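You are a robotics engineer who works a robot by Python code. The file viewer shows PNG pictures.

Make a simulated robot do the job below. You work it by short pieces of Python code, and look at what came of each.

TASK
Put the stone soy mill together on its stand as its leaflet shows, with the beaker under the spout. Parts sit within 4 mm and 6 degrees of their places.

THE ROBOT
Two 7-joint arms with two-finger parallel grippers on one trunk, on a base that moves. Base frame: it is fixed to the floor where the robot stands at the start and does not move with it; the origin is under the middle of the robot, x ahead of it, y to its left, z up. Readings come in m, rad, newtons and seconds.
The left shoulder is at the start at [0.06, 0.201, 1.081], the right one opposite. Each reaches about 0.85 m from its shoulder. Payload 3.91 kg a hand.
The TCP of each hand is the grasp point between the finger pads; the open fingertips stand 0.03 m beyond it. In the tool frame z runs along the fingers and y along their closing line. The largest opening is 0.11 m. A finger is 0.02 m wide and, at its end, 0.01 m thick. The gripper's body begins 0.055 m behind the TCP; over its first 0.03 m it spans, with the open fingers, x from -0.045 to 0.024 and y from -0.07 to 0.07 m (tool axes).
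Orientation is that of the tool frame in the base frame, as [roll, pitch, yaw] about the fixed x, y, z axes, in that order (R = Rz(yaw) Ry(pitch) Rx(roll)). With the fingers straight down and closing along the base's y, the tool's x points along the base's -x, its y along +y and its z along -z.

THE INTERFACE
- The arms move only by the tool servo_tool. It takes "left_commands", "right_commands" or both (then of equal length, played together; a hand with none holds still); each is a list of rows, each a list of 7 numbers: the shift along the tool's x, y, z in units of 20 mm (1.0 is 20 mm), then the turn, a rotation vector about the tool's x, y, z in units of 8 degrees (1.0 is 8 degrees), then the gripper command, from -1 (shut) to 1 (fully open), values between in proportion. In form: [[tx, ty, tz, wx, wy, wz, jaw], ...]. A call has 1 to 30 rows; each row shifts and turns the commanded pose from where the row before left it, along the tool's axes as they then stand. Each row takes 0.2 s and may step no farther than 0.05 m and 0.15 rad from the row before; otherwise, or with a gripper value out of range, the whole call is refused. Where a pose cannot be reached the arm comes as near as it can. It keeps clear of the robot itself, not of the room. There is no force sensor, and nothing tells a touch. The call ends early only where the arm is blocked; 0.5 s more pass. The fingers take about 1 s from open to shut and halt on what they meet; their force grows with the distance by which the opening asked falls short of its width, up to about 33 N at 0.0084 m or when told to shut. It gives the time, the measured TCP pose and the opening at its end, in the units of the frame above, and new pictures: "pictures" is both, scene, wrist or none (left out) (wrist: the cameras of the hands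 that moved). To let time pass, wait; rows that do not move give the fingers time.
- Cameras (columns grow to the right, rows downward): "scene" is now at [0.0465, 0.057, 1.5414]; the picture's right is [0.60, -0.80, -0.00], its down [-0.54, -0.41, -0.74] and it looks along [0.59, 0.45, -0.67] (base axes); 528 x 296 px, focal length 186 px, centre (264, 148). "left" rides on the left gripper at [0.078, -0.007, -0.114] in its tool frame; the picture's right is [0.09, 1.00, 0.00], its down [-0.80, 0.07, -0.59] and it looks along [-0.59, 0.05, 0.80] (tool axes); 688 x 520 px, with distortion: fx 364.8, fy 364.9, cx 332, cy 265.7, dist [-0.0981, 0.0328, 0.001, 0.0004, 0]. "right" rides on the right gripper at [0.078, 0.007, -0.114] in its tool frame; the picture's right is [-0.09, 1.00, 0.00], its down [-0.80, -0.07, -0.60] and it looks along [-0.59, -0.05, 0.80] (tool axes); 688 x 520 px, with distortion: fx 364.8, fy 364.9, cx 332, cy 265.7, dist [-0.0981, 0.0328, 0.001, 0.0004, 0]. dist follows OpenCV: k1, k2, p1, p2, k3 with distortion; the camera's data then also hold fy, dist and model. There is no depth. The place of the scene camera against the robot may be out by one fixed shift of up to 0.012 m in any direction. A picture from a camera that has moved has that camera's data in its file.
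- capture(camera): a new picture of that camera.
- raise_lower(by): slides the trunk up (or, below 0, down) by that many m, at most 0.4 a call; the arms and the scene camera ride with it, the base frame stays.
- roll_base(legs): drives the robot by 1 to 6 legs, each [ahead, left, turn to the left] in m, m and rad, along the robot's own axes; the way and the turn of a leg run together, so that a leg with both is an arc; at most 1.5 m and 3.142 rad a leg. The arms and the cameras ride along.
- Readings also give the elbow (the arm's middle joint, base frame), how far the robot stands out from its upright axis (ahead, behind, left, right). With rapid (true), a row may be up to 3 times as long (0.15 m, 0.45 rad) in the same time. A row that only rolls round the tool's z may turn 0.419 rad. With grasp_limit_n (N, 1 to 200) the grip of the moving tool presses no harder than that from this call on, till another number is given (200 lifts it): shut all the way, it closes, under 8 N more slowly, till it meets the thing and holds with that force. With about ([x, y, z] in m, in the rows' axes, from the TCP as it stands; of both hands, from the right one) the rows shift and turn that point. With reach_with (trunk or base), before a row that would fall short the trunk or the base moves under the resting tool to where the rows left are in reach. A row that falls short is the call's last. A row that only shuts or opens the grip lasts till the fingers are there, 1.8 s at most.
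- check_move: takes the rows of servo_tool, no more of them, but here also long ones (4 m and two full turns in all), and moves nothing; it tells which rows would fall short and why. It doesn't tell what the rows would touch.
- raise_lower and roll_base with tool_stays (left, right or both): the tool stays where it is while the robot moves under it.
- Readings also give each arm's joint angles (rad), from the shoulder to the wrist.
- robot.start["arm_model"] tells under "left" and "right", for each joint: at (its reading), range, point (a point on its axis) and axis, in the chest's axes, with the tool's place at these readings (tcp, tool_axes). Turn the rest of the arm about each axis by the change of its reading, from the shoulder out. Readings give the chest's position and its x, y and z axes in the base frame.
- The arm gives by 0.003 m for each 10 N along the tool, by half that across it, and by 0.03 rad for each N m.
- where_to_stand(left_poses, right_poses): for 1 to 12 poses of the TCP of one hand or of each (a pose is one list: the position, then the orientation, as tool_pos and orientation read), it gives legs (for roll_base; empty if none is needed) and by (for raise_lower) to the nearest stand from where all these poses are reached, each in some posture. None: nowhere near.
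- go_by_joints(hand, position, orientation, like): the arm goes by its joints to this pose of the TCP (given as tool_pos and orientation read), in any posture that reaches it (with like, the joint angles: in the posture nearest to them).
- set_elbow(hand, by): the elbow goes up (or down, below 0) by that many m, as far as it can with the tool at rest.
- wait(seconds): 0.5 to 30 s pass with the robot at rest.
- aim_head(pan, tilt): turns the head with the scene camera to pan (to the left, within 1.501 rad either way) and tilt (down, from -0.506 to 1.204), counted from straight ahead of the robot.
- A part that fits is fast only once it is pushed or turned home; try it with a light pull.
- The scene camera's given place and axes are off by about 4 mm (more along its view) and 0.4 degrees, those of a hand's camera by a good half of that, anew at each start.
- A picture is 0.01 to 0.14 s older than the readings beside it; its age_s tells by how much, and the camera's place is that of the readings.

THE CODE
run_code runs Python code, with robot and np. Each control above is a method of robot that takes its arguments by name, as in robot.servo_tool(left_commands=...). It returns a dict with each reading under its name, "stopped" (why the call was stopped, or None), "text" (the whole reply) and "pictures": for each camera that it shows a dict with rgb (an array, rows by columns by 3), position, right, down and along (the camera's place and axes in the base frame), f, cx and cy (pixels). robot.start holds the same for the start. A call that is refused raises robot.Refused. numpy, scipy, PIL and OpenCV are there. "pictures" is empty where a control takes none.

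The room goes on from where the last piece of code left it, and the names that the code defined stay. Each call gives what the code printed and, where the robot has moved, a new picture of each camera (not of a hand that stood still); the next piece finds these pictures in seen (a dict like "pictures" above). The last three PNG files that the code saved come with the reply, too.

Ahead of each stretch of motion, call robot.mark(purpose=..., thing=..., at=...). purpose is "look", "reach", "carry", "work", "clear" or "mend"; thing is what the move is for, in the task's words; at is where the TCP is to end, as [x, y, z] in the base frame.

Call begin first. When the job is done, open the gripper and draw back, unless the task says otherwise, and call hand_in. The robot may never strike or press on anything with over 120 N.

Request:
begin()

```text
The code runs in /workdir/runs/start0.
clock: 0.0
left_tool_pos: [0.399, 0.3441, 1.1257]
left_orientation: [-3.141, -0.001, 3.141]
left_opening: 0.1099
left_joint angles: [0.093, 0.099, -0.051, 1.642, -0.349, 1.361, -0.075]
left_elbow: [0.0919, 0.3206, 1.3959]
right_tool_pos: [0.3695, -0.0756, 1.2091]
right_orientation: [-3.14, -0.002, 3.141]
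right_opening: 0.1099
right_joint angles: [-0.602, 0.236, 0.054, 1.524, -0.288, 1.6, 0.677]
right_elbow: [0.1242, -0.2704, 1.4029]
trunk travel left (down, up): [-0.525, 0.065]
robot x, y, heading: [0.001, -0.0003, -0.001]
stands out: [0.444, 0.287, 0.413, 0.347]
chest position: [0.0021, -0.0, 1.0802]
chest axes: [[1.0, 0.0, -0.0013], [0.0, 1.0, -0.0005], [0.0013, 0.0005, 1.0]]
head pan, tilt: [0.646, 0.737]
at 0 s; pictures: scene, right, left
```

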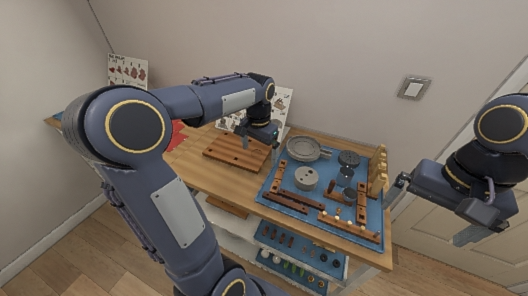

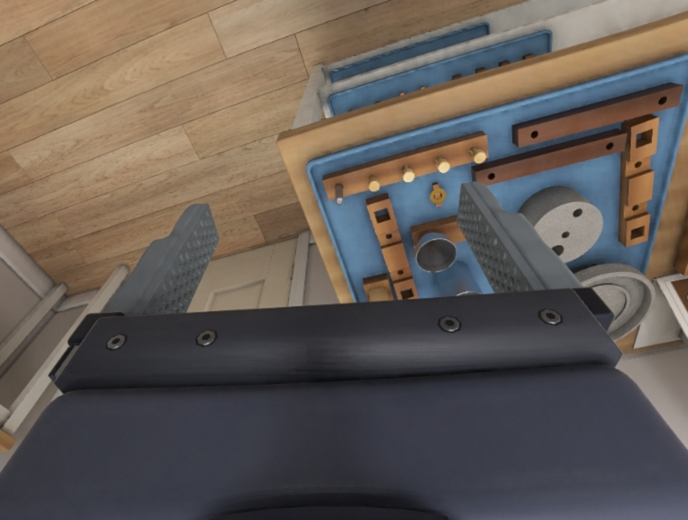

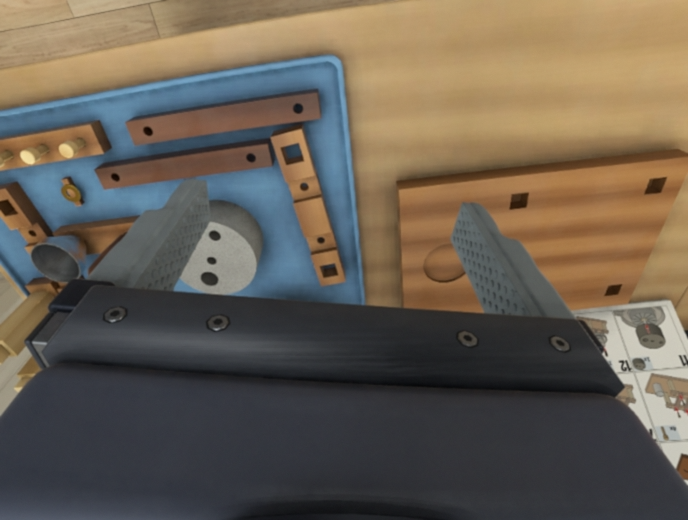

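```python
import cv2, json
from PIL import Image
S=robot.start
print(S.keys())
for k,v in S['pictures'].items():
    print(k,{a:(b if a!='rgb' else b.shape) for a,b in v.items()})
print(S['arm_model'])
def save(img,name,scale=1,box=None):
    a=img
    if box is not None: a=a[box[1]:box[3],box[0]:box[2]]
    a=cv2.resize(a,None,fx=scale,fy=scale,interpolation=cv2.INTER_CUBIC)
    Image.fromarray(a).save(name)
save(S['pictures']['scene']['rgb'],'s0.png',3)
save(S['pictures']['scene']['rgb'],'s1.png',6,(190,70,410,290))
print(S['text'])
```

```text
dict_keys(['stopped', 'text', 'clock', 'left_tool_pos', 'left_orientation', 'left_opening', 'left_joint angles', 'left_elbow', 'right_tool_pos', 'right_orientation', 'right_opening', 'right_joint angles', 'right_elbow', 'trunk travel left (down, up)', 'robot x, y, heading', 'stands out', 'chest position', 'chest axes', 'head pan, tilt', 'pictures', 'arm_model'])
scene {'position': array([0.0465, 0.057 , 1.5414]), 'right': array([ 6.023e-01, -7.983e-01, -4.000e-04]), 'down': array([-0.5375, -0.4052, -0.7396]), 'along': array([ 0.5902,  0.4456, -0.6731]), 'f': 186.0, 'cx': 264.0, 'cy': 148.0, 'age_s': 0.042, 'rgb': (296, 528, 3)}
right {'position': array([ 0.2912, -0.0677,  1.3226]), 'right': array([8.840e-02, 9.961e-01, 1.000e-04]), 'down': array([ 0.8029, -0.0713,  0.5919]), 'along': array([ 0.5895, -0.0521, -0.806 ]), 'f': 364.8, 'cx': 332.0, 'cy': 265.7, 'fy': 364.9, 'dist': array([-0.0981,  0.0328,  0.001 ,  0.0004,  0.    ]), 'model': 'radial', 'age_s': 0.044, 'rgb': (520, 688, 3)}
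left {'position': array([0.3221, 0.3366, 1.2396]), 'right': array([-8.770e-02,  9.961e-01,  4.000e-04]), 'down': array([0.8017, 0.0703, 0.5936]), 'along': array([ 0.5914,  0.0524, -0.8047]), 'f': 364.8, 'cx': 332.0, 'cy': 265.7, 'fy': 364.9, 'dist': array([-0.0981,  0.0328,  0.001 ,  0.0004,  0.    ]), 'model': 'radial', 'age_s': 0.033, 'rgb': (520, 688, 3)}
{'left': {'at': [0.09233, 0.09931, -0.05044, 1.64235, -0.34907, 1.36118, -0.07575], 'range': [[-2.25147, 2.25147], [-1.46608, 2.05949], [-2.56563, 2.56563], [0.03491, 2.6529], [-2.86234, 2.86234], [-2.00713, 2.00713], [-3.00197, 3.00197]], 'point': [[0.0588, 0.1457, -0.1508], [0.0586, 0.2008, 0.0004], [0.0685, 0.2363, 0.0949], [0.0915, 0.3189, 0.3154], [0.1889, 0.3263, 0.2948], [0.3959, 0.342, 0.251], [0.396, 0.342, 0.181]], 'axis': [[-0.0012, 0.3424, 0.9396], [-0.0917, 0.9356, -0.3411], [-0.0974, -0.3493, -0.9319], [-0.1415, 0.9317, -0.3344], [-0.9756, -0.0741, 0.2065], [-0.0757, 0.9971, 0.0003], [-0.0016, -0.0004, 1.0]], 'slides': [False, False, False, False, False, False, False], 'tcp': [0.3962, 0.3421, 0.046], 'tool_axes': [[-1.0, 0.0, -0.0016], [0.0, 1.0, 0.0004], [0.0016, 0.0004, -1.0]]}, 'right': {'at': [-0.60179, 0.23492, 0.05376, 1.52332, -0.28798, 1.60134, 0.67806], 'range': [[-2.25147, 2.25147], [-1.46608, 2.05949], [-2.56563, 2.56563], [0.03491, 2.6529], [-2.86234, 2.86234], [-2.00713, 2.00713], [-3.00197, 3.00197]], 'point': [[0.0588, -0.1467, -0.151], [0.0586, -0.202, 0.0002], [0.0779, -0.2233, 0.0974], [0.123, -0.273, 0.3243], [0.2007, -0.2104, 0.3275], [0.3658, -0.0774, 0.3343], [0.3659, -0.0773, 0.2643]], 'axis': [[0.0012, 0.3434, -0.9392], [-0.5665, 0.7742, 0.2823], [0.1906, -0.2102, 0.9589], [-0.6088, 0.741, 0.2834], [0.7783, 0.6271, 0.0322], [-0.6274, 0.7787, -0.0004], [0.0016, 0.0007, -1.0]], 'slides':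 [False, False, False, False, False, False, False], 'tcp': [0.3662, -0.0772, 0.1293], 'tool_axes': [[-1.0, -0.0002, -0.0016], [-0.0002, 1.0, 0.0007], [0.0016, 0.0007, -1.0]]}}
clock: 0.0
left_tool_pos: [0.399, 0.3441, 1.1257]
left_orientation: [-3.141, -0.001, 3.141]
left_opening: 0.1099
left_joint angles: [0.093, 0.099, -0.051, 1.642, -0.349, 1.361, -0.075]
left_elbow: [0.0919, 0.3206, 1.3959]
right_tool_pos: [0.3695, -0.0756, 1.2091]
right_orientation: [-3.14, -0.002, 3.141]
right_opening: 0.1099
right_joint angles: [-0.602, 0.236, 0.054, 1.524, -0.288, 1.6, 0.677]
right_elbow: [0.1242, -0.2704, 1.4029]
trunk travel left (down, up): [-0.525, 0.065]
robot x, y, heading: [0.001, -0.0003, -0.001]
stands out: [0.444, 0.287, 0.413, 0.347]
chest position: [0.0021, -0.0, 1.0802]
chest axes: [[1.0, 0.0, -0.0013], [0.0, 1.0, -0.0005], [0.0013, 0.0005, 1.0]]
head pan, tilt: [0.646, 0.737]
at 0 s; pictures: s0.png, s1.png
```

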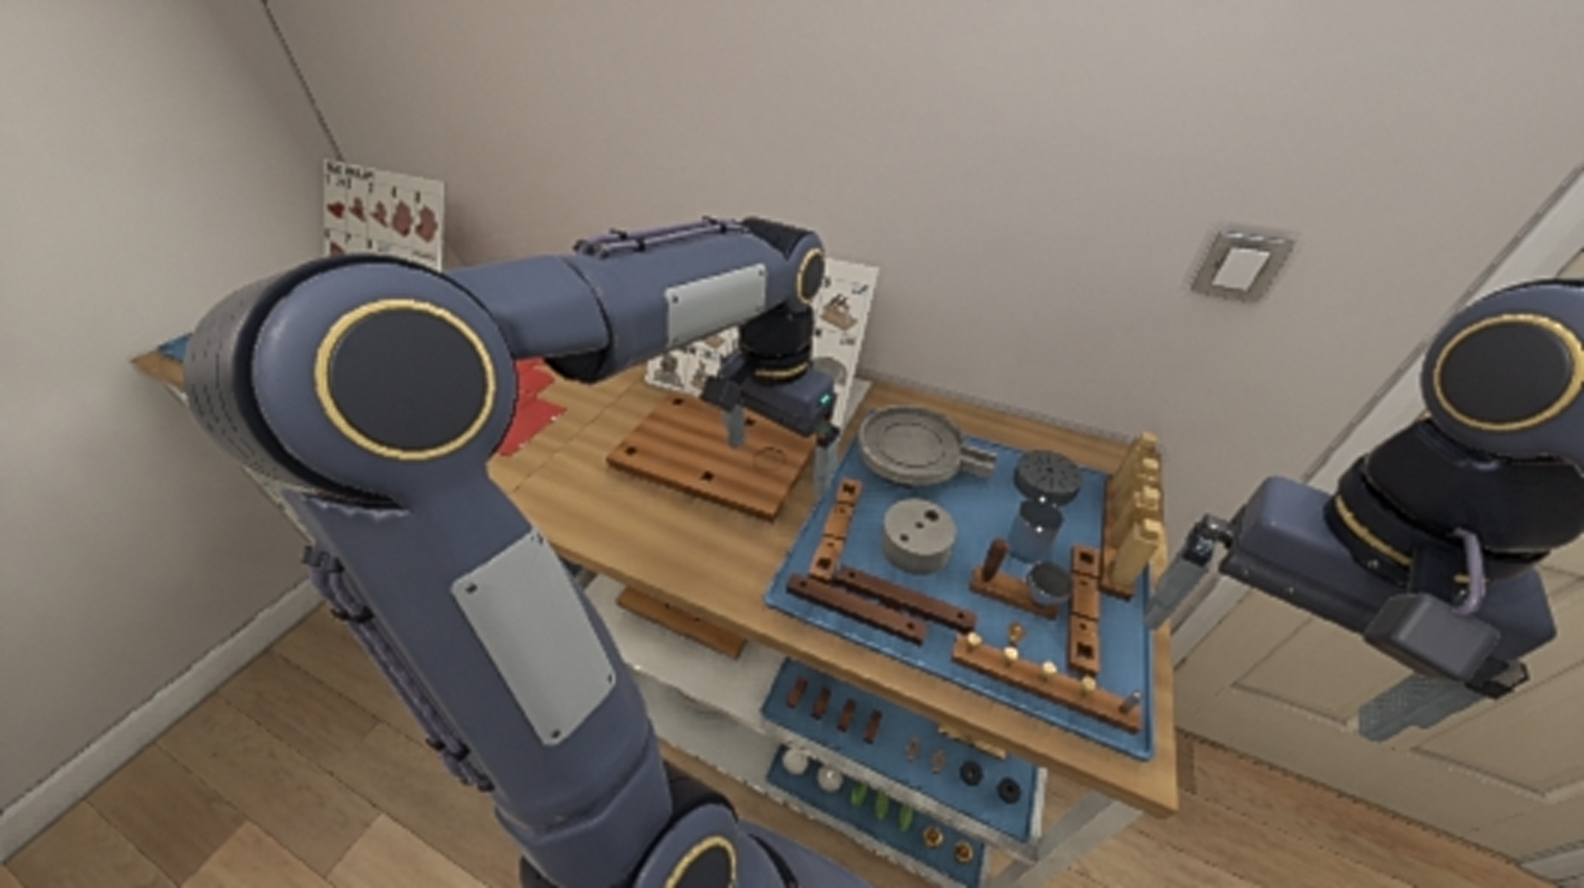

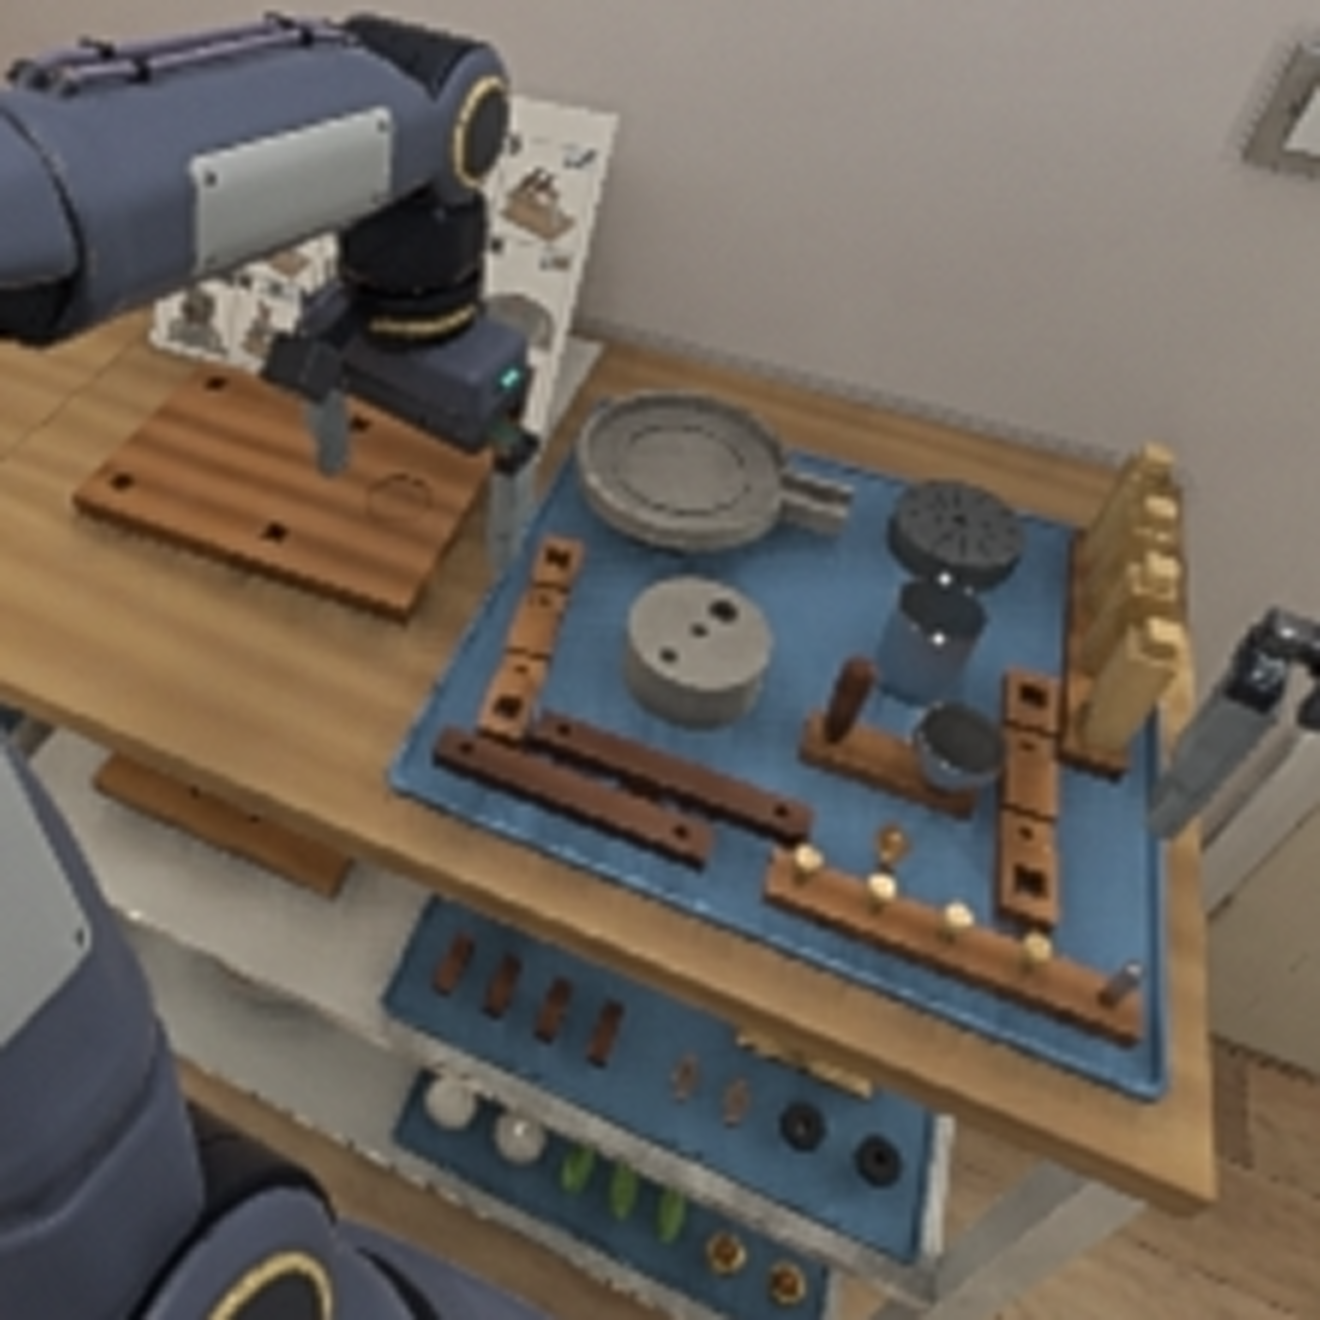

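```python
from scipy.spatial.transform import Rotation as Rot
from scipy.optimize import least_squares
np.set_printoptions(precision=4,suppress=True,linewidth=160)
def camR(c): 
    M=np.array([c['right'],c['down'],c['along']]).T
    u,_,vt=np.linalg.svd(M); return u@vt
def Kof(c): return np.array([[c['f'],0,c['cx']],[0,c.get('fy',c['f']),c['cy']],[0,0,1.]])
def Dof(c): return np.array(c.get('dist',np.zeros(5)),float)
def ray(c,uv):
    p=cv2.undistortPointsIter(np.array(uv,float).reshape(-1,1,2),Kof(c),Dof(c),None,None,(3,50,1e-9)).reshape(-1,2)
    d=np.c_[p,np.ones(len(p))]@camR(c).T
    d/=np.linalg.norm(d,axis=1)[:,None]
    return d if np.ndim(uv)>1 else d[0]
def proj(c,P):
    P=np.array(P,float); q=(P.reshape(-1,3)-c['position'])@camR(c)
    x=q[:,0]/q[:,2];y=q[:,1]/q[:,2];k1,k2,p1,p2,k3=Dof(c);r2=x*x+y*y
    g=1+k1*r2+k2*r2*r2+k3*r2**3
    xd=x*g+2*p1*x*y+p2*(r2+2*x*x);yd=y*g+p1*(r2+2*y*y)+2*p2*x*y
    o=np.c_[c['f']*xd+c['cx'],c.get('fy',c['f'])*yd+c['cy']]
    return o if P.ndim>1 else o[0]
def onz(c,uv,z):
    d=ray(c,uv); t=(z-c['position'][2])/d[...,2]
    return c['position']+d*(t[...,None] if np.ndim(t) else t)
def tri(obs):
    A=np.zeros((3,3));b=np.zeros(3)
    for c,uv in obs:
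        d=ray(c,uv);M=np.eye(3)-np.outer(d,d);A+=M;b+=M@c['position']
    P=np.linalg.solve(A,b)
    return P,[np.round(proj(c,P)-uv,1) for c,uv in obs]
P0=S['pictures'];sc0,l0,r0=P0['scene'],P0['left'],P0['right']
def s1(u,v): return (190+(u+.5)/6-.5,70+(v+.5)/6-.5)
print('stone',tri([(l0,(212,261)),(r0,(566,235)),(sc0,s1(699,630))]))
print('railhole',tri([(l0,(148,131)),(r0,(534,134)),(sc0,s1(681,831))]))
print('railhole',tri([(l0,(298,108)),(r0,(663,101)),(sc0,s1(465,748))]))
print('board hole',tri([(l0,(519,200)),(sc0,s1(275,532))]))
print('board hole',tri([(l0,(656,185)),(sc0,s1(122,482))]))
print('board hole',tri([(l0,(613,290)),(sc0,s1(216,383))]))
print('table corner',tri([(r0,(279,133)),(sc0,s1(1215,1197))]))
save(l0['rgb'],'a.png',2);save(r0['rgb'],'b.png',3,(270,0,688,350))
```

```text
stone (array([0.5658, 0.2243, 0.9163]), [array([-0.8,  0.7]), array([-0.5,  0.6]), array([-0.5,  0.2])])
railhole (array([0.436 , 0.1647, 0.8849]), [array([-1.3,  0.5]), array([-1. ,  0.7]), array([-0.6,  0. ])])
railhole (array([0.404 , 0.3119, 0.8861]), [array([-0.5,  0.3]), array([-0.7, -0.7]), array([-0.1, -0.3])])
board hole (array([0.4714, 0.5509, 0.8941]), [array([ 1.2, -0.3]), array([0.2, 0.1])])
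board hole (array([0.4426, 0.7081, 0.8824]), [array([0.7, 0.3]), array([0.1, 0.1])])
board hole (array([0.6144, 0.7751, 0.8531]), [array([0.2, 0.3]), array([0. , 0.1])])
table corner (array([ 0.3995, -0.1379,  0.9214]), [array([-2.5, -0.9]), array([-0.9, -1. ])])
at 0 s; pictures: a.png, b.png
```

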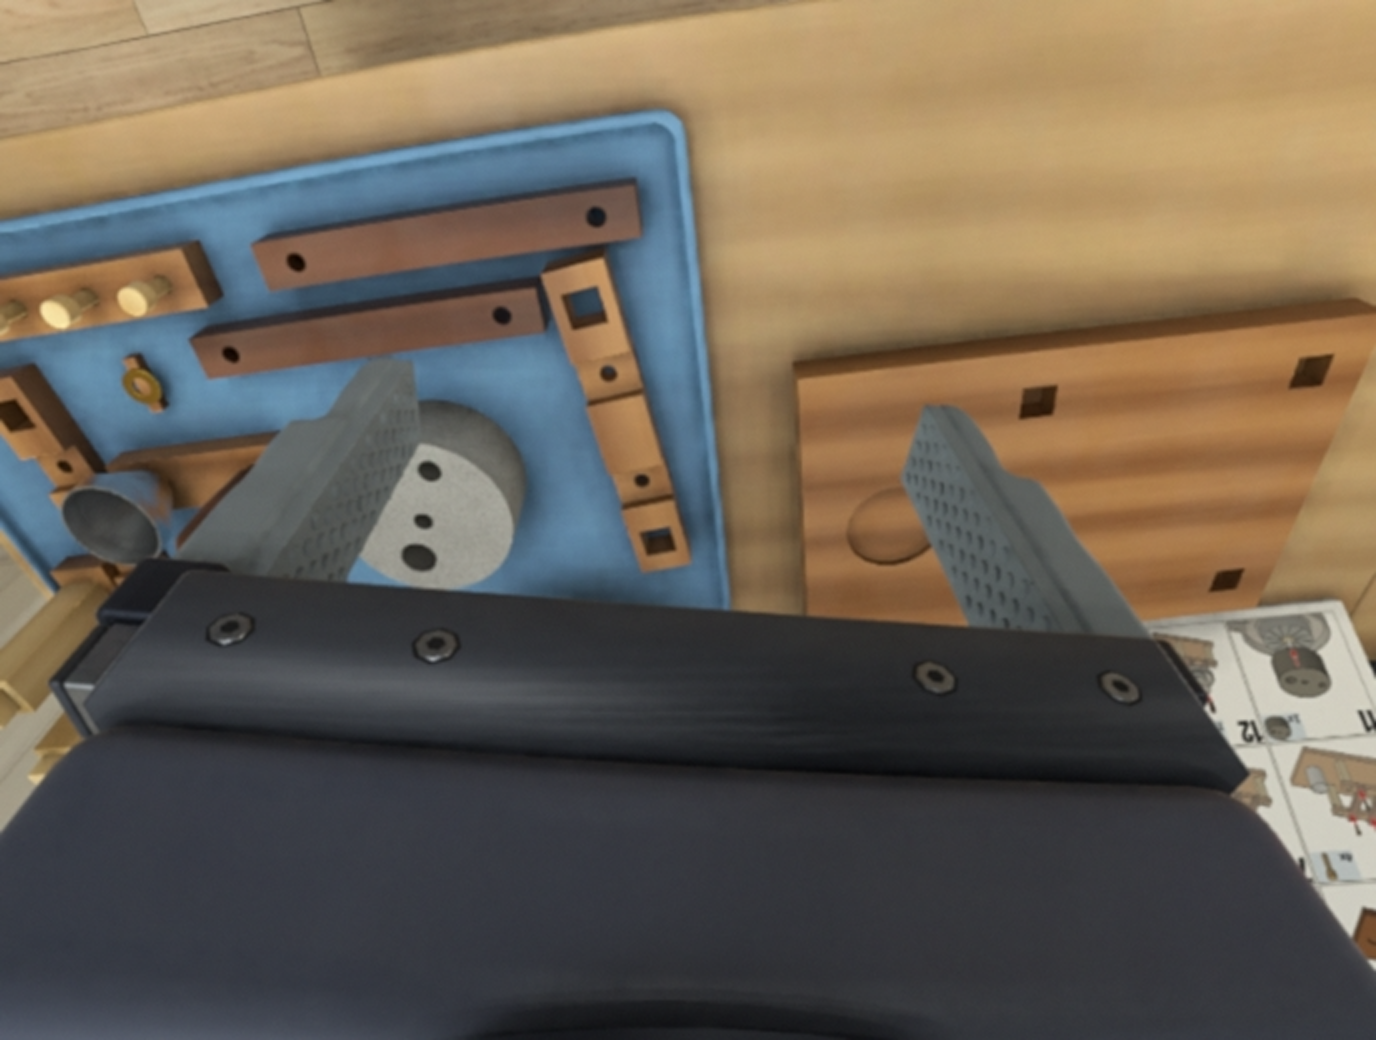

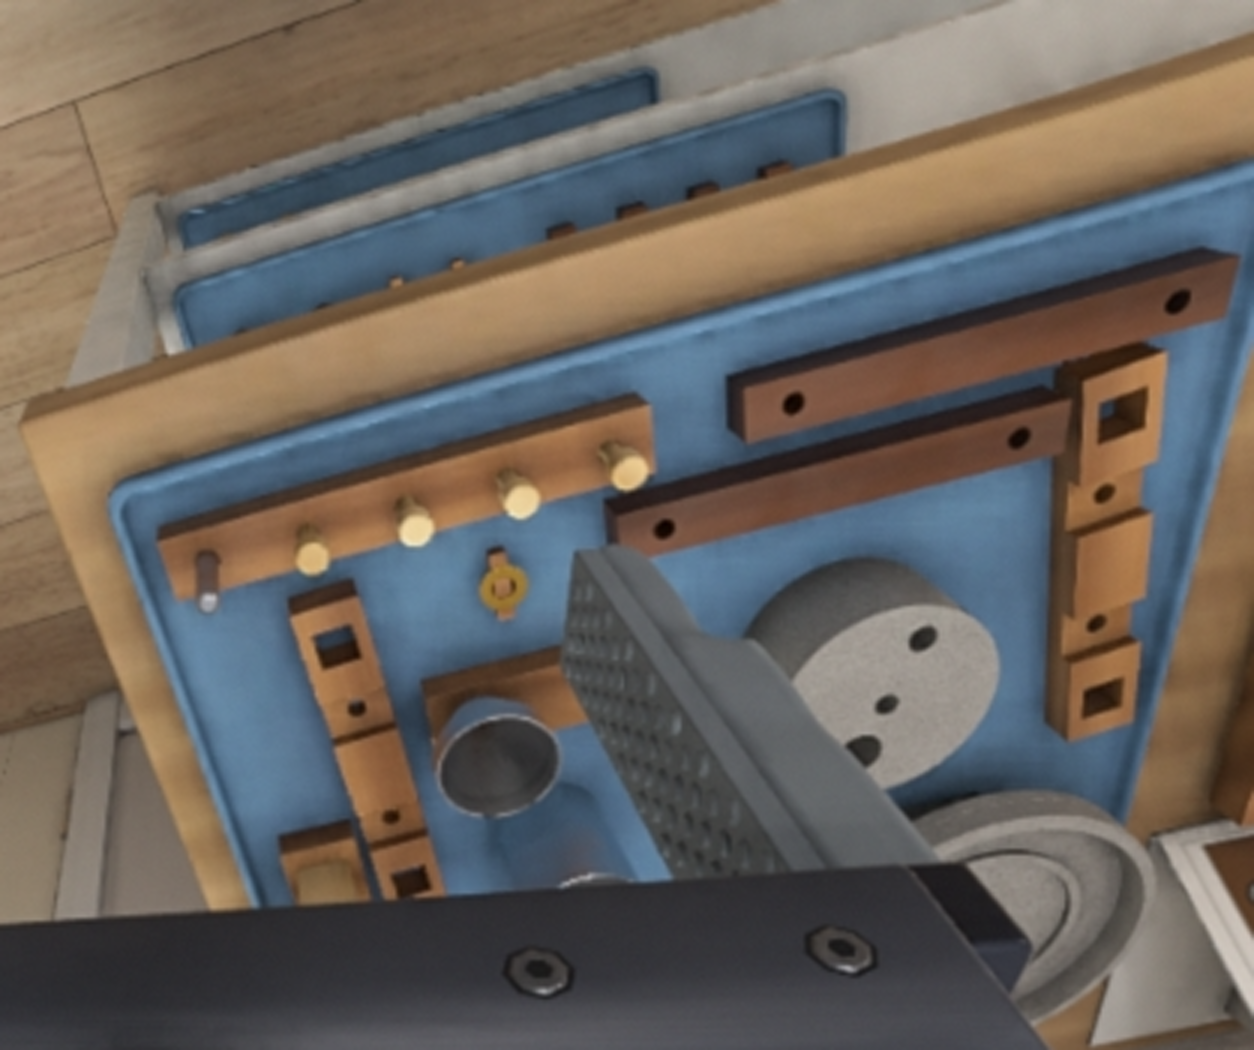

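```python
print('BL',tri([(l0,(671,301)),(sc0,s1(150,348))]))
print(onz(l0,(671,301),0.87), onz(sc0,s1(150,348),0.87))
print('BR',onz(r0,(270+1160/3,835/3),0.87), onz(sc0,s1(520,480),0.87))
d=ray(sc0,s1(620,115))
for t in [0.8,0.85,0.9,0.95,1.0,1.05]: print(t, sc0['position']+t*d)
for n,uv in dict(c1=(75,497),c2=(408,607),c3=(497,455),c4=(200,370)).items(): print(n,onz(sc0,s1(*uv),0.885))
for n,uv in dict(t1=(1215,1197),t2=(0,690),t3=(600,345),t4=(1140,478)).items(): print(n,onz(sc0,s1(*uv),0.865))
print(onz(r0,(278,139),0.865), onz(l0,(0,68),0.865), onz(l0,(400,0),0.865))
for n,uv,z in [('basin',(682,460),0.90),('bed',(957,520),0.90),('beaker',(925,670),0.87),('funnel',(960,735),0.93),('handle',(835,738),0.885),('leg1',(1105,745),0.885),('beamL',(530,635),0.89),('beamR',(1030,790),0.89),('axle',(1112,997),0.885),('washer',(893,842),0.88)]:
    print(n,onz(sc0,s1(*uv),z))
```

```text
BL (array([0.6261, 0.8851, 0.847 ]), [array([-0.6, -2.9]), array([ 0.2, -0.7])])
[0.6135 0.8577 0.87  ] [0.6015 0.8536 0.87  ]
BR [0.6962 0.445  0.87  ] [0.6644 0.442  0.87  ]
0.8 [0.6912 0.3968 1.2115]
0.85 [0.7315 0.418  1.1908]
0.9 [0.7718 0.4392 1.1702]
0.95 [0.8121 0.4605 1.1496]
1.0 [0.8524 0.4817 1.129 ]
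1.05 [0.8927 0.5029 1.1083]
c1 [0.4048 0.7241 0.885 ]
c2 [0.4795 0.4212 0.885 ]
c3 [0.6654 0.4681 0.885 ]
c4 [0.5938 0.7697 0.885 ]
t1 [ 0.4302 -0.1585  0.865 ]
t2 [0.2478 0.6234 0.865 ]
t3 [0.8874 0.4943 0.865 ]
t4 [1.0047 0.004  0.865 ]
[ 0.4235 -0.1474  0.865 ] [0.3894 0.022  0.865 ] [0.31   0.3942 0.865 ]
basin [0.742  0.3275 0.9   ]
bed [0.8113 0.1138 0.9   ]
beaker [0.6736 0.0828 0.87  ]
funnel [0.5796 0.0442 0.93  ]
handle [0.5644 0.1115 0.885 ]
leg1 [ 0.6708 -0.039   0.885 ]
beamL [0.5096 0.3287 0.89  ]
beamR [ 0.5994 -0.0076  0.89  ]
axle [ 0.4933 -0.0853  0.885 ]
washer [0.5157 0.0508 0.88  ]
at 0 s; pictures: none, as the robot has not moved
```

```python
from scipy.spatial.transform import Slerp
last=dict(S)
def Rrpy(o): return Rot.from_euler('xyz',o).as_matrix()
def rpy(R): return Rot.from_matrix(R).as_euler('xyz')
def pose(h,r=None):
    r=r or last
    return np.array(r[h+'_tool_pos'],float),Rrpy(r[h+'_orientation'])
def Rz(a): return Rot.from_euler('z',a,degrees=True).as_matrix()
def Ry(a): return Rot.from_euler('y',a,degrees=True).as_matrix()
def Rx(a): return Rot.from_euler('x',a,degrees=True).as_matrix()
DOWN=np.diag([-1.,1,-1])
def Rdown(yaw,pitch=0,roll=0):
    # yaw about z (deg), pitch>0 leans the fingers forward (away from the camera side)
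    return Rz(yaw)@Ry(-pitch)@Rx(roll)@DOWN
def jaw(w): return float(np.clip(w/0.11*2-1,-1,1))
grip={'left':1.0,'right':1.0}
def rows_from(poses,p,R):
    rows=[]
    for (q,Q,g) in poses:
        t=R.T@(np.array(q)-p)/0.02
        w=Rot.from_matrix(R.T@Q).as_rotvec()/np.radians(8)
        rows.append([*map(float,t),*map(float,w),float(g)]); p,R=np.array(q),Q
    return rows
def line(p,R,q,Q,g0,g1=None,step=0.04,astep=0.13,n=None):
    g1=g0 if g1 is None else g1
    p=np.array(p,float);q=np.array(q,float)
    rv=Rot.from_matrix(R.T@Q).as_rotvec()
    n=n or max(1,int(np.ceil(max(np.linalg.norm(q-p)/step,np.linalg.norm(rv)/astep)-1e-9)))
    return [(p+(q-p)*s,R@Rot.from_rotvec(rv*s).as_matrix(),g0+(g1-g0)*s) for s in np.arange(1,n+1)/n]
CAMOFF={}
for h in ['left','right']:
    p,R=pose(h,S);c=P0[h]
    CAMOFF[h]=(R.T@(c['position']-p),R.T@camR(c))
    print(h,CAMOFF[h])
def camat(h,p,R):
    c=dict(P0[h]);M=R@CAMOFF[h][1]
    c.update(position=p+R@CAMOFF[h][0],right=M[:,0],down=M[:,1],along=M[:,2]);return c
LC=np.array([[0.70,0.45,0.87],[0.61,0.86,0.87],[0.71,0.875,1.155],[0.80,0.456,1.155]])
for pit in [45,50,55]:
  Q=Rdown(17,pit);cp=np.array([0.385,0.585,1.14]);q=cp-Q@CAMOFF['left'][0]
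  print(pit,q,proj(camat('left',q,Q),LC).round())
Q=Rdown(17,50);q=cp-Q@CAMOFF['left'][0]
p,R=pose('left')
rows=rows_from(line(p,R,q,Q,1),p,R)
print(robot.check_move(left_commands=rows)['text'])
```

```text
left (array([ 0.077 , -0.0076, -0.1138]), array([[ 0.0883, -0.801 , -0.5921],
       [ 0.9961,  0.0704,  0.0532],
       [-0.0009, -0.5945,  0.8041]]))
right (array([ 0.0785,  0.0077, -0.1134]), array([[-0.0878, -0.8017, -0.5912],
       [ 0.9961, -0.0718, -0.0505],
       [-0.0019, -0.5933,  0.8049]]))
45 [0.5118 0.6317 1.114 ] [[ 73. -21.]
 [528.  55.]
 [472. 343.]
 [ 59. 317.]]
50 [0.5135 0.6322 1.1258] [[ 57. -75.]
 [542.  14.]
 [473. 312.]
 [ 64. 285.]]
55 [0.5142 0.6325 1.1378] [[  30. -146.]
 [ 559.  -32.]
 [ 474.  281.]
 [  67.  254.]]
every row is in reach
at 0 s; pictures: scene
```

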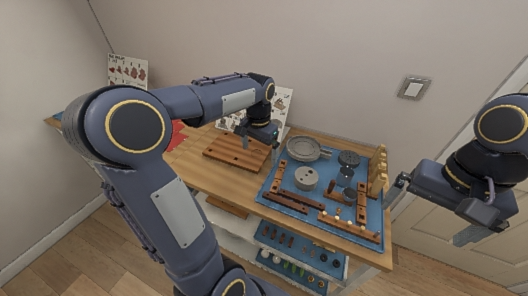

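```python
log=[]
cmd={}
def go(h,poses,pics='none',start=None,**kw):
    global last
    p,R=start or cmd.get(h) or pose(h)
    rows=rows_from(poses,p,R)
    out=None
    for i in range(0,len(rows),30):
        lastchunk=i+30>=len(rows)
        out=robot.servo_tool(**{h+'_commands':rows[i:i+30]},pictures=pics if lastchunk else 'none',**kw)
        last=out
        if out['stopped']: break
    q,Q,g=poses[-1];grip[h]=g
    pm,Rm=pose(h)
    if out['stopped']: print('STOPPED',out['stopped']); cmd.pop(h,None)
    else: cmd[h]=(np.array(q,float),Q)
    print(h,'t',out['clock'],'at',pm,'err mm',((pm-q)*1000).round(1),'rot',np.degrees(Rot.from_matrix(Rm@Q.T).as_rotvec()).round(2),'open',out[h+'_opening'])
    return out
def cur(h): return cmd.get(h) or pose(h)
Q=Rdown(17,43)@Rz(-4);cp=np.array([0.385,0.585,1.14]);q=cp-Q@CAMOFF['left'][0]
print(proj(camat('left',q,Q),LC).round())
robot.mark(purpose='look',thing='leaflet',at=q.tolist())
p,R=pose('left')
o=go('left',line(p,R,q,Q,1),pics='both')
print(o['text'])
lf1=o['pictures']['left']
save(lf1['rgb'][::-1,::-1],'a.png',3,(80,150,688,520))
```

```text
[[ 72. -24.]
 [516.  84.]
 [451. 362.]
 [ 31. 315.]]
left t 2.2 at [0.5082 0.6361 1.1073] err mm [-0.6 -0.3 -1.5] rot [-0.    0.26 -0.1 ] open 0.1099
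clock: 2.2
left_tool_pos: [0.5082, 0.6361, 1.1073]
left_orientation: [-3.079, 0.744, -2.753]
left_opening: 0.1099
left_joint angles: [0.689, 0.391, -0.133, 1.218, 0.332, 0.665, -0.724]
left_elbow: [0.1608, 0.3886, 1.3484]
right_tool_pos: [0.3694, -0.0759, 1.2092]
right_orientation: [-3.14, -0.002, 3.141]
right_opening: 0.1099
right_joint angles: [-0.6, 0.234, 0.054, 1.524, -0.288, 1.602, 0.677]
right_elbow: [0.1245, -0.2726, 1.4062]
left joints allow a turn about the tool's z of: [2.967, -4.014]
trunk travel left (down, up): [-0.525, 0.065]
robot x, y, heading: [0.001, -0.0003, -0.001]
stands out: [0.556, 0.287, 0.707, 0.347]
chest position: [0.0022, 0.0004, 1.0802]
chest axes: [[1.0, 0.0, -0.0014], [0.0, 1.0, -0.0009], [0.0014, 0.0009, 1.0]]
head pan, tilt: [0.646, 0.737]
at 2 s; pictures: scene, left, a.png
```

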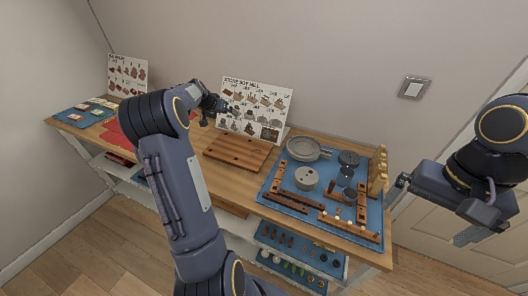

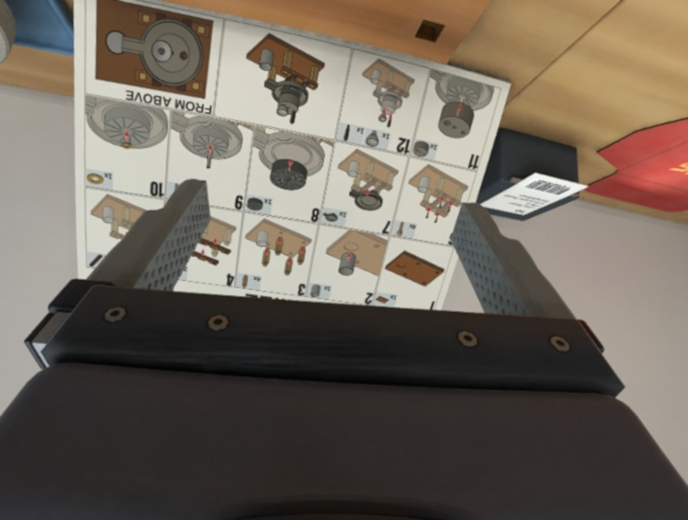

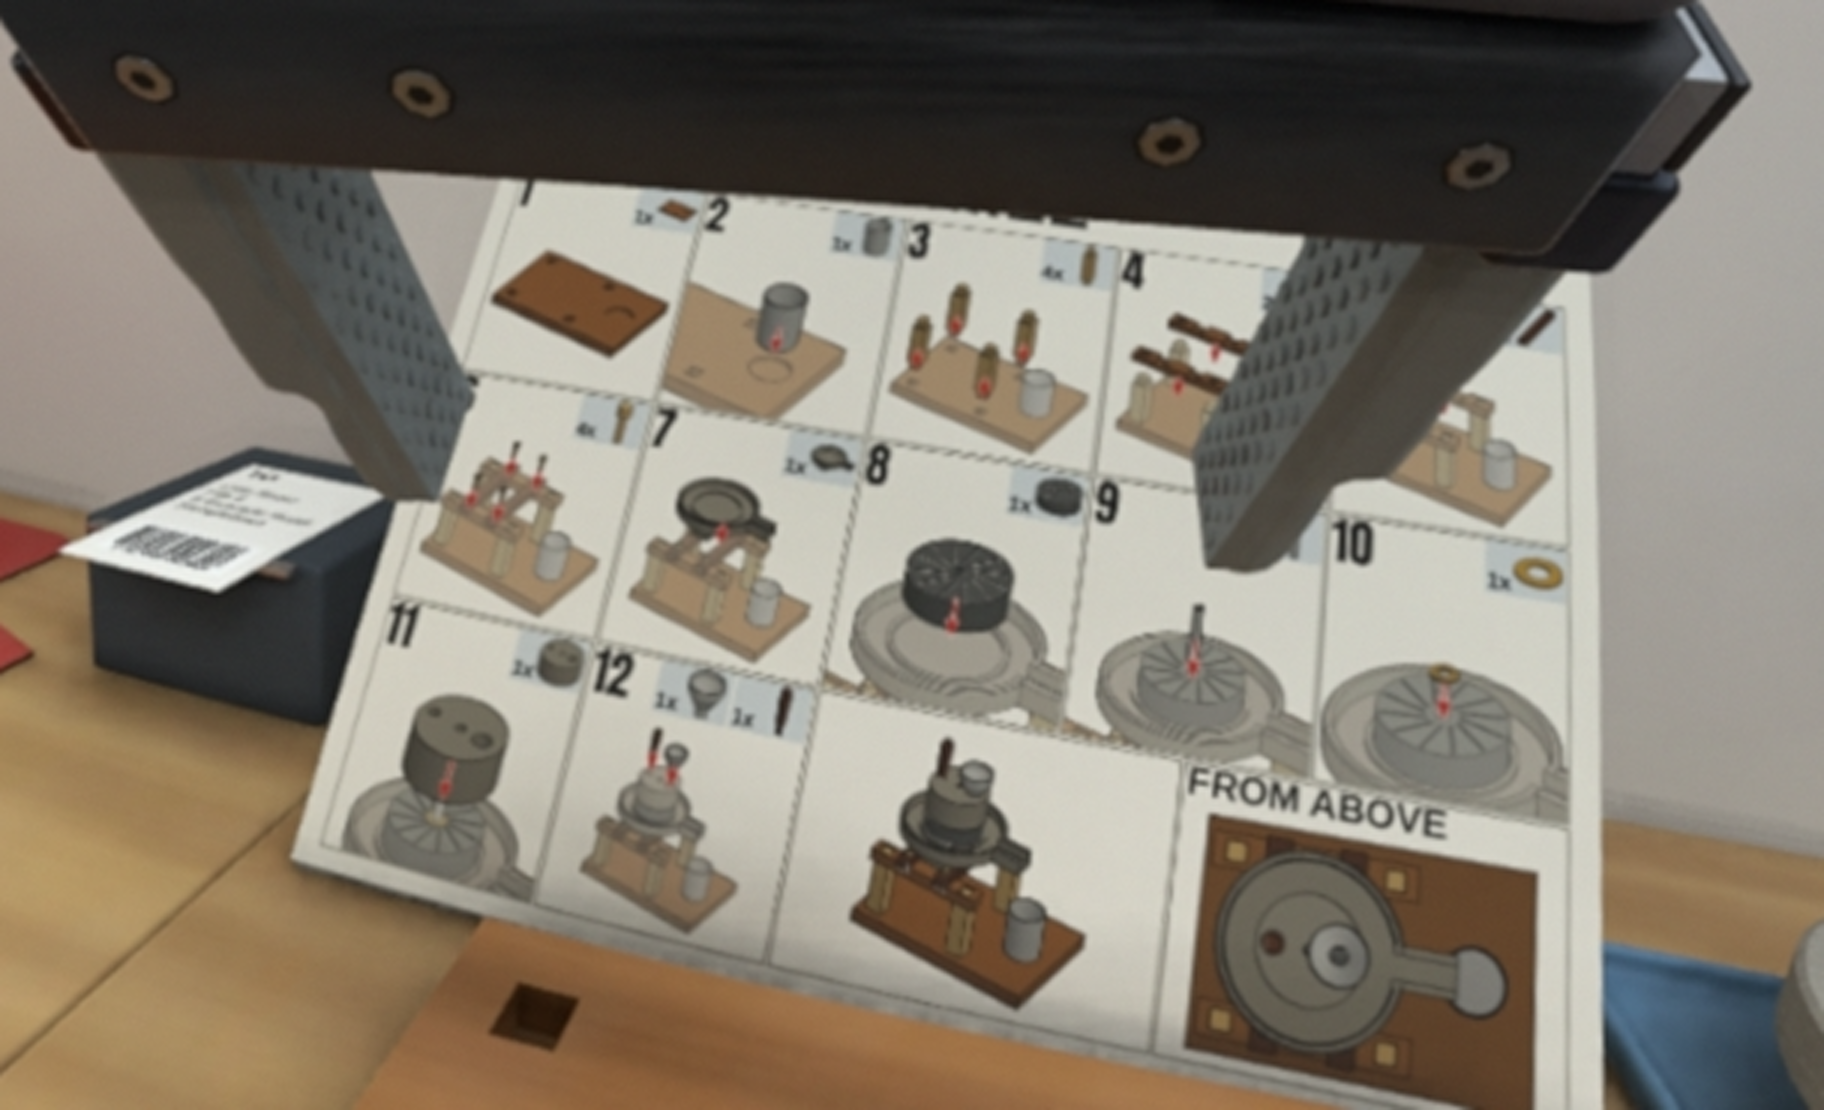

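```python
def snap(cam,n=4):
    cs=[robot.capture(camera=cam)['pictures'][cam] for _ in range(n)]
    c=dict(cs[-1]);c['rgb']=np.mean([x['rgb'].astype(float) for x in cs],0).round().astype(np.uint8)
    return c
lf1=snap('left',6);sc1=snap('scene',6)
def sharp(a,s=2.5,k=1.0):
    a=a.astype(float);return np.clip(a+k*(a-cv2.GaussianBlur(a,(0,0),s)),0,255).astype(np.uint8)
def crop(c,box,scale,name=None,flip=False,k=0.8):
    a=c['rgb'][box[1]:box[3],box[0]:box[2]]
    a=sharp(cv2.resize(a,None,fx=scale,fy=scale,interpolation=cv2.INTER_LANCZOS4),scale*0.9,k)
    if flip:a=a[::-1,::-1]
    if name: Image.fromarray(a).save(name)
    return a
crop(lf1,(75,0,355,140),6,'a.png',True)
crop(lf1,(240,130,490,310),6,'b.png',True)
crop(sc1,(200,65,400,255),7,'c.png');
```

```text
at 2 s; pictures: a.png, b.png, c.png
```

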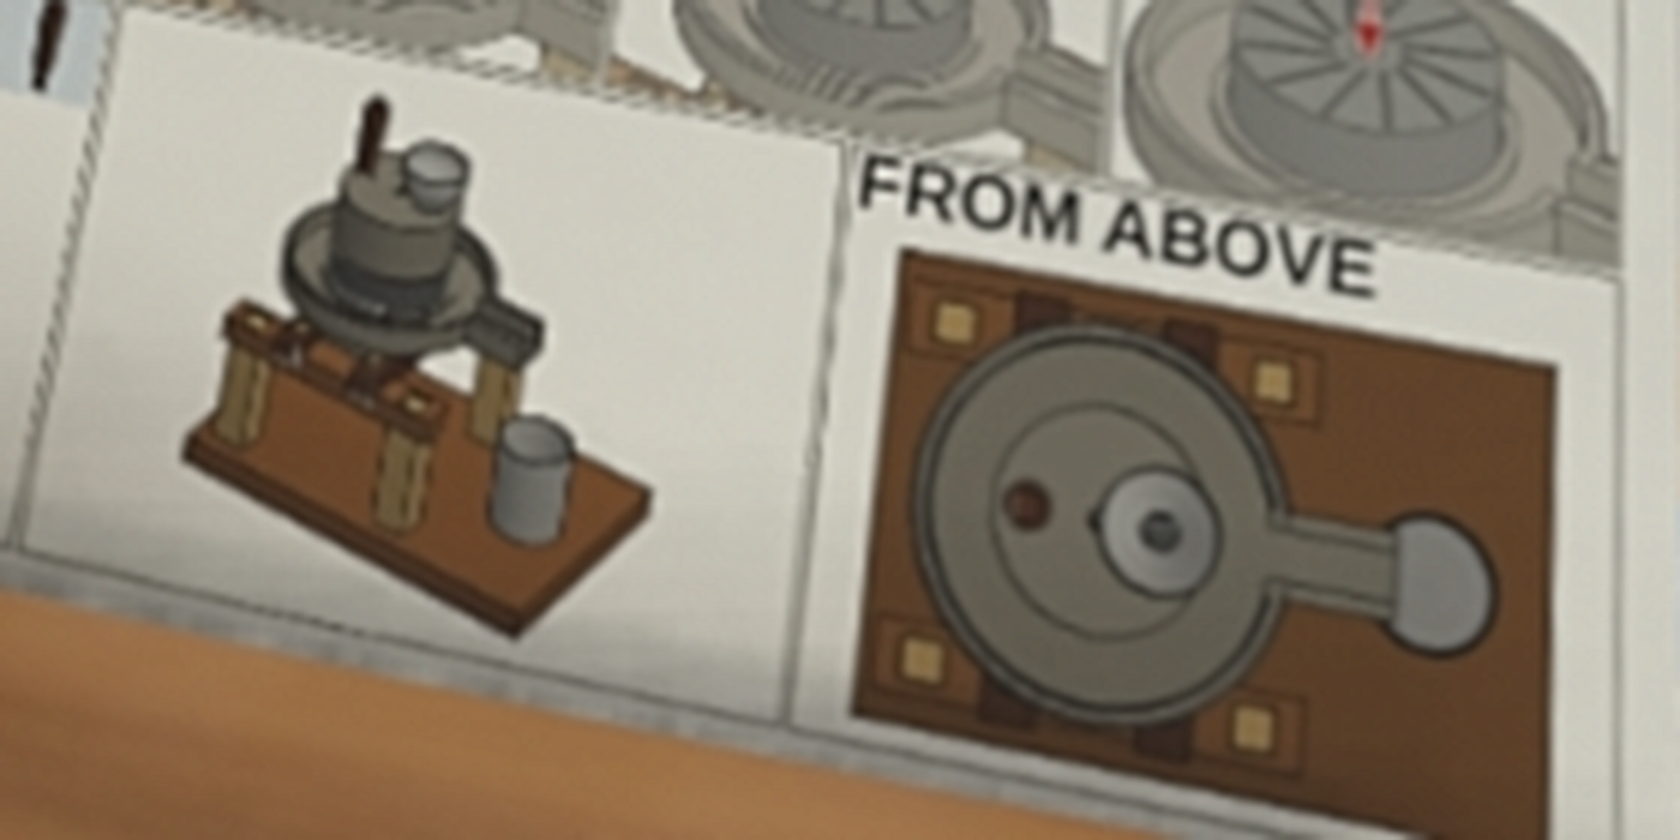

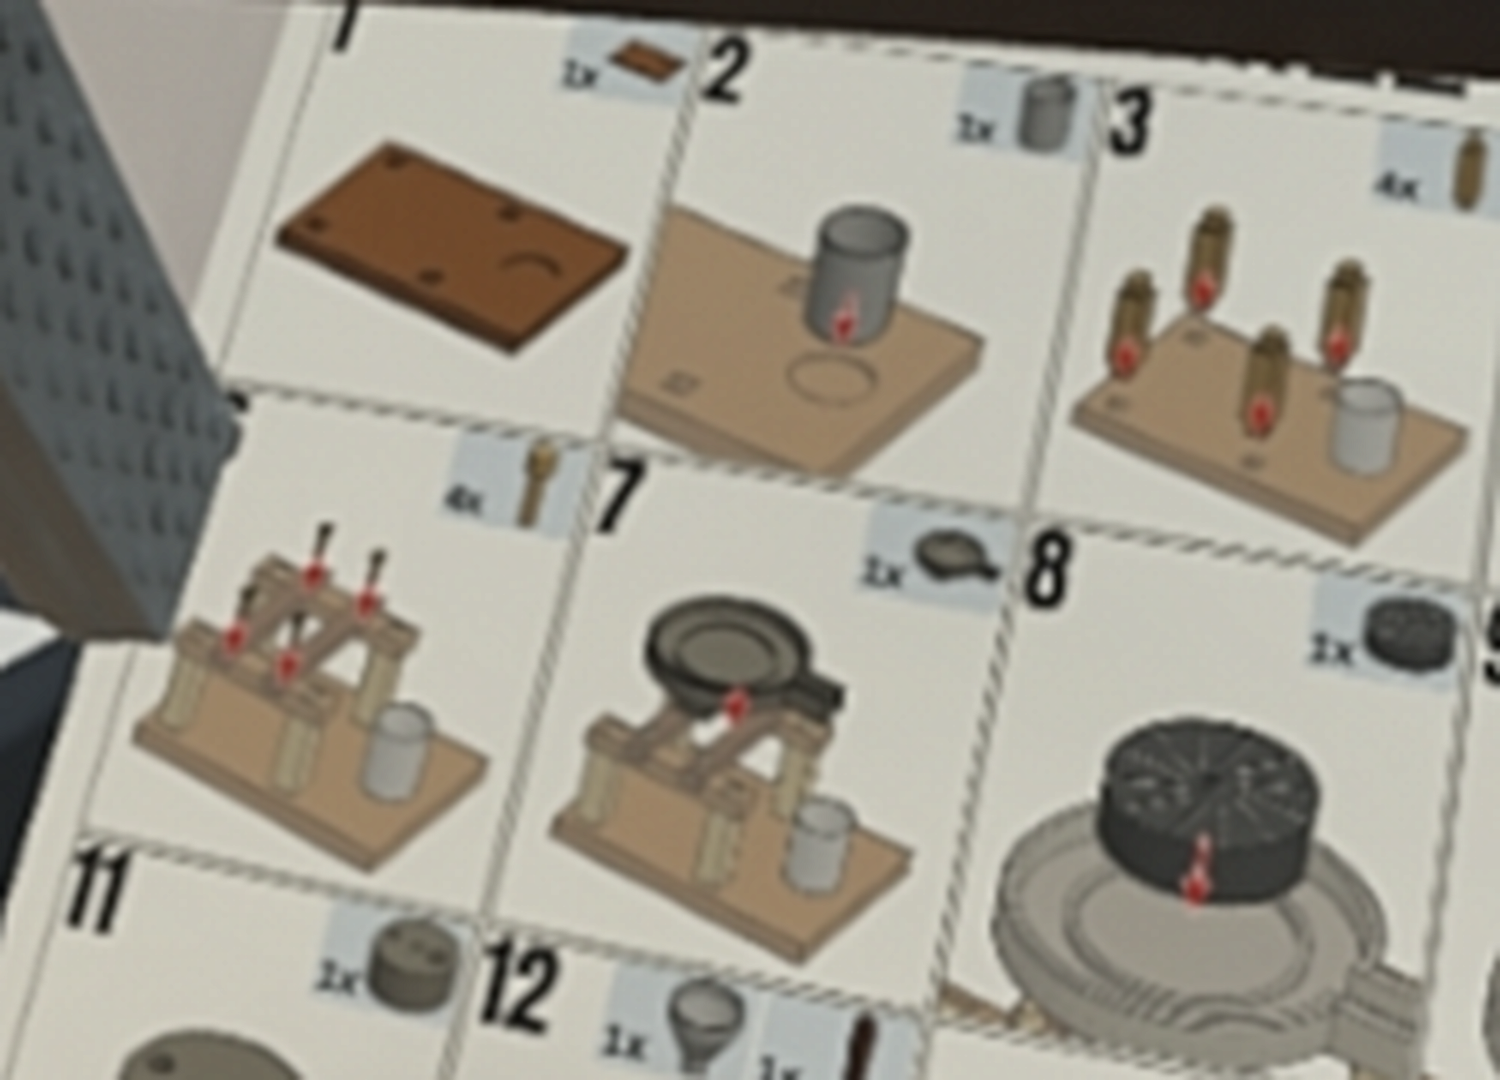

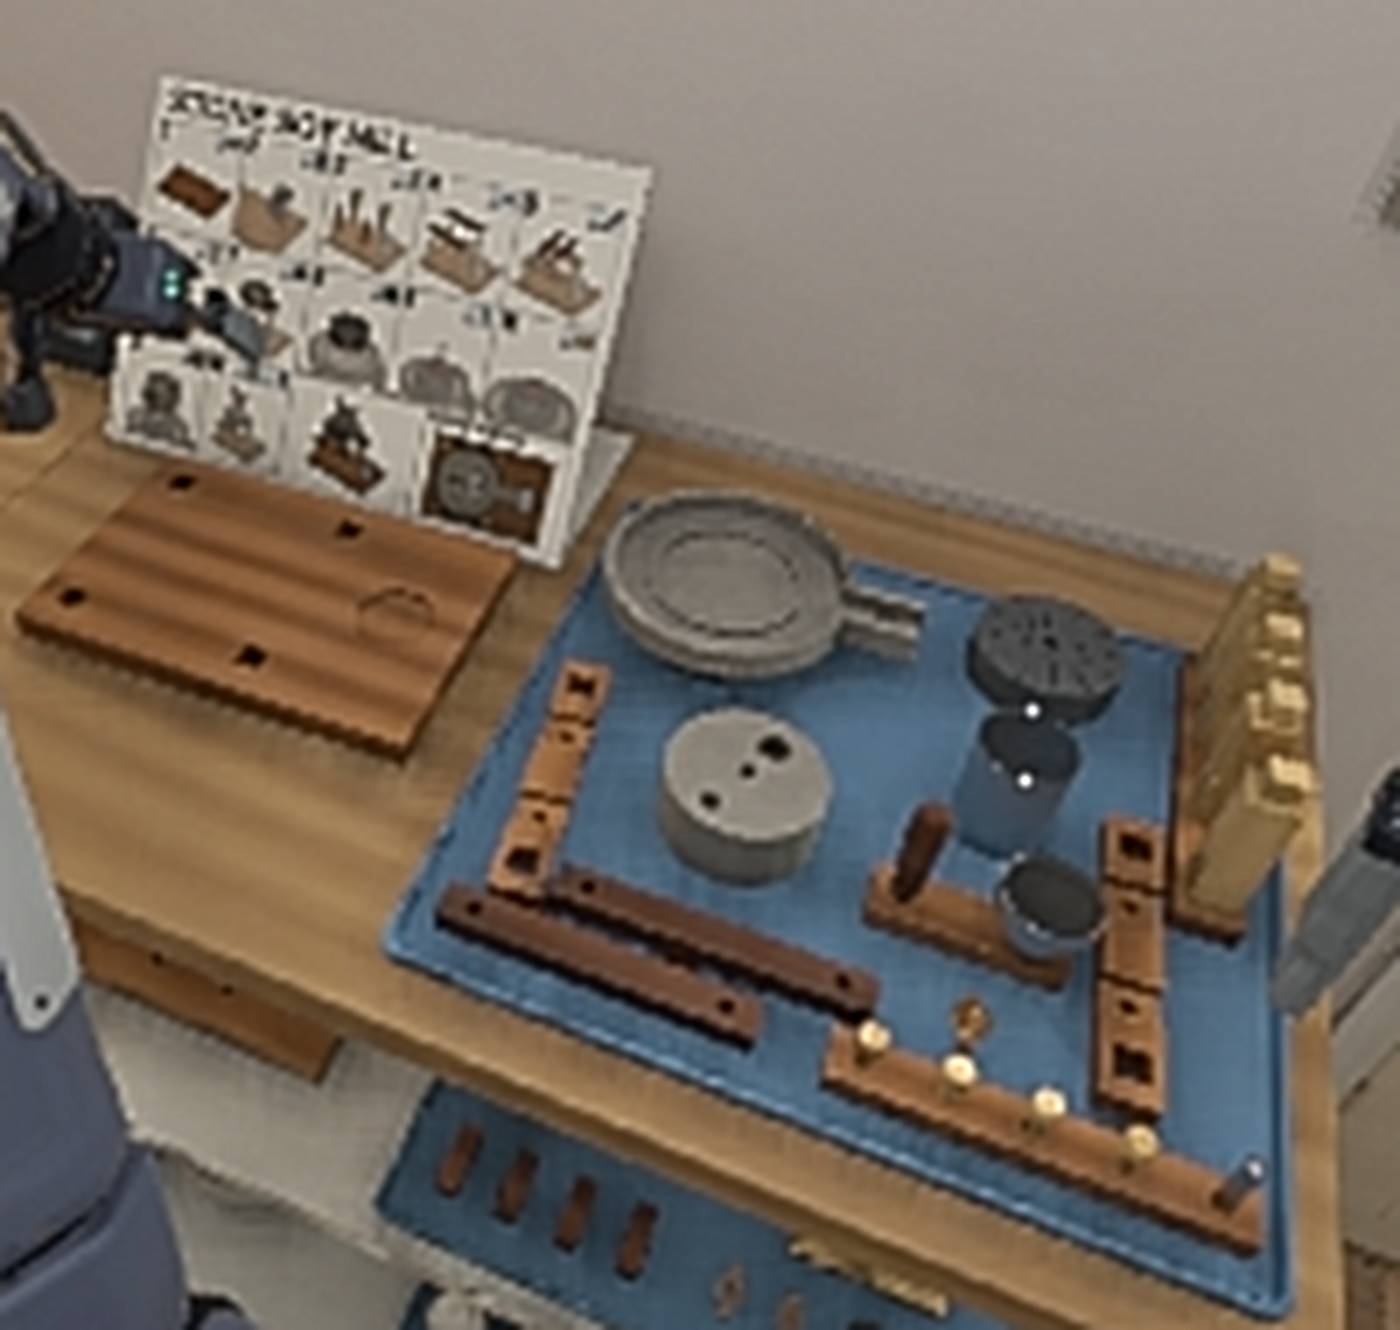

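```python
print(onz(r0,np.array([(100,0),(332,0),(500,0)]),0.0),onz(r0,np.array([(100,0),(332,0),(500,0)]),0.25))
print(onz(r0,np.array([(320,66),(330,70)]),0.0))
robot.mark(purpose='look',thing='bench and floor',at=pose('left')[0].tolist())
o=robot.aim_head(pan=0.25,tilt=1.2);last=o
sc2=snap('scene',4)
print({k:v for k,v in sc2.items() if k!='rgb'})
crop(sc2,(0,0,528,296),3,'a.png');
```

```text
[[ 0.1867 -0.7735  0.    ]
 [ 0.2651 -0.0654  0.    ]
 [ 0.3015  0.4456  0.    ]] [[ 0.2064 -0.6401  0.25  ]
 [ 0.27   -0.0659  0.25  ]
 [ 0.2995  0.3486  0.25  ]]
[[ 0.4463 -0.1209  0.    ]
 [ 0.4614 -0.0894  0.    ]]
{'position': array([0.0311, 0.0167, 1.5051]), 'right': array([ 0.2476, -0.9689,  0.0007]), 'down': array([-0.9035, -0.2311, -0.361 ]), 'along': array([ 0.3499,  0.0888, -0.9326]), 'f': 186.0, 'cx': 264.0, 'cy': 148.0, 'age_s': 0.039}
at 4 s; pictures: scene, a.png
```

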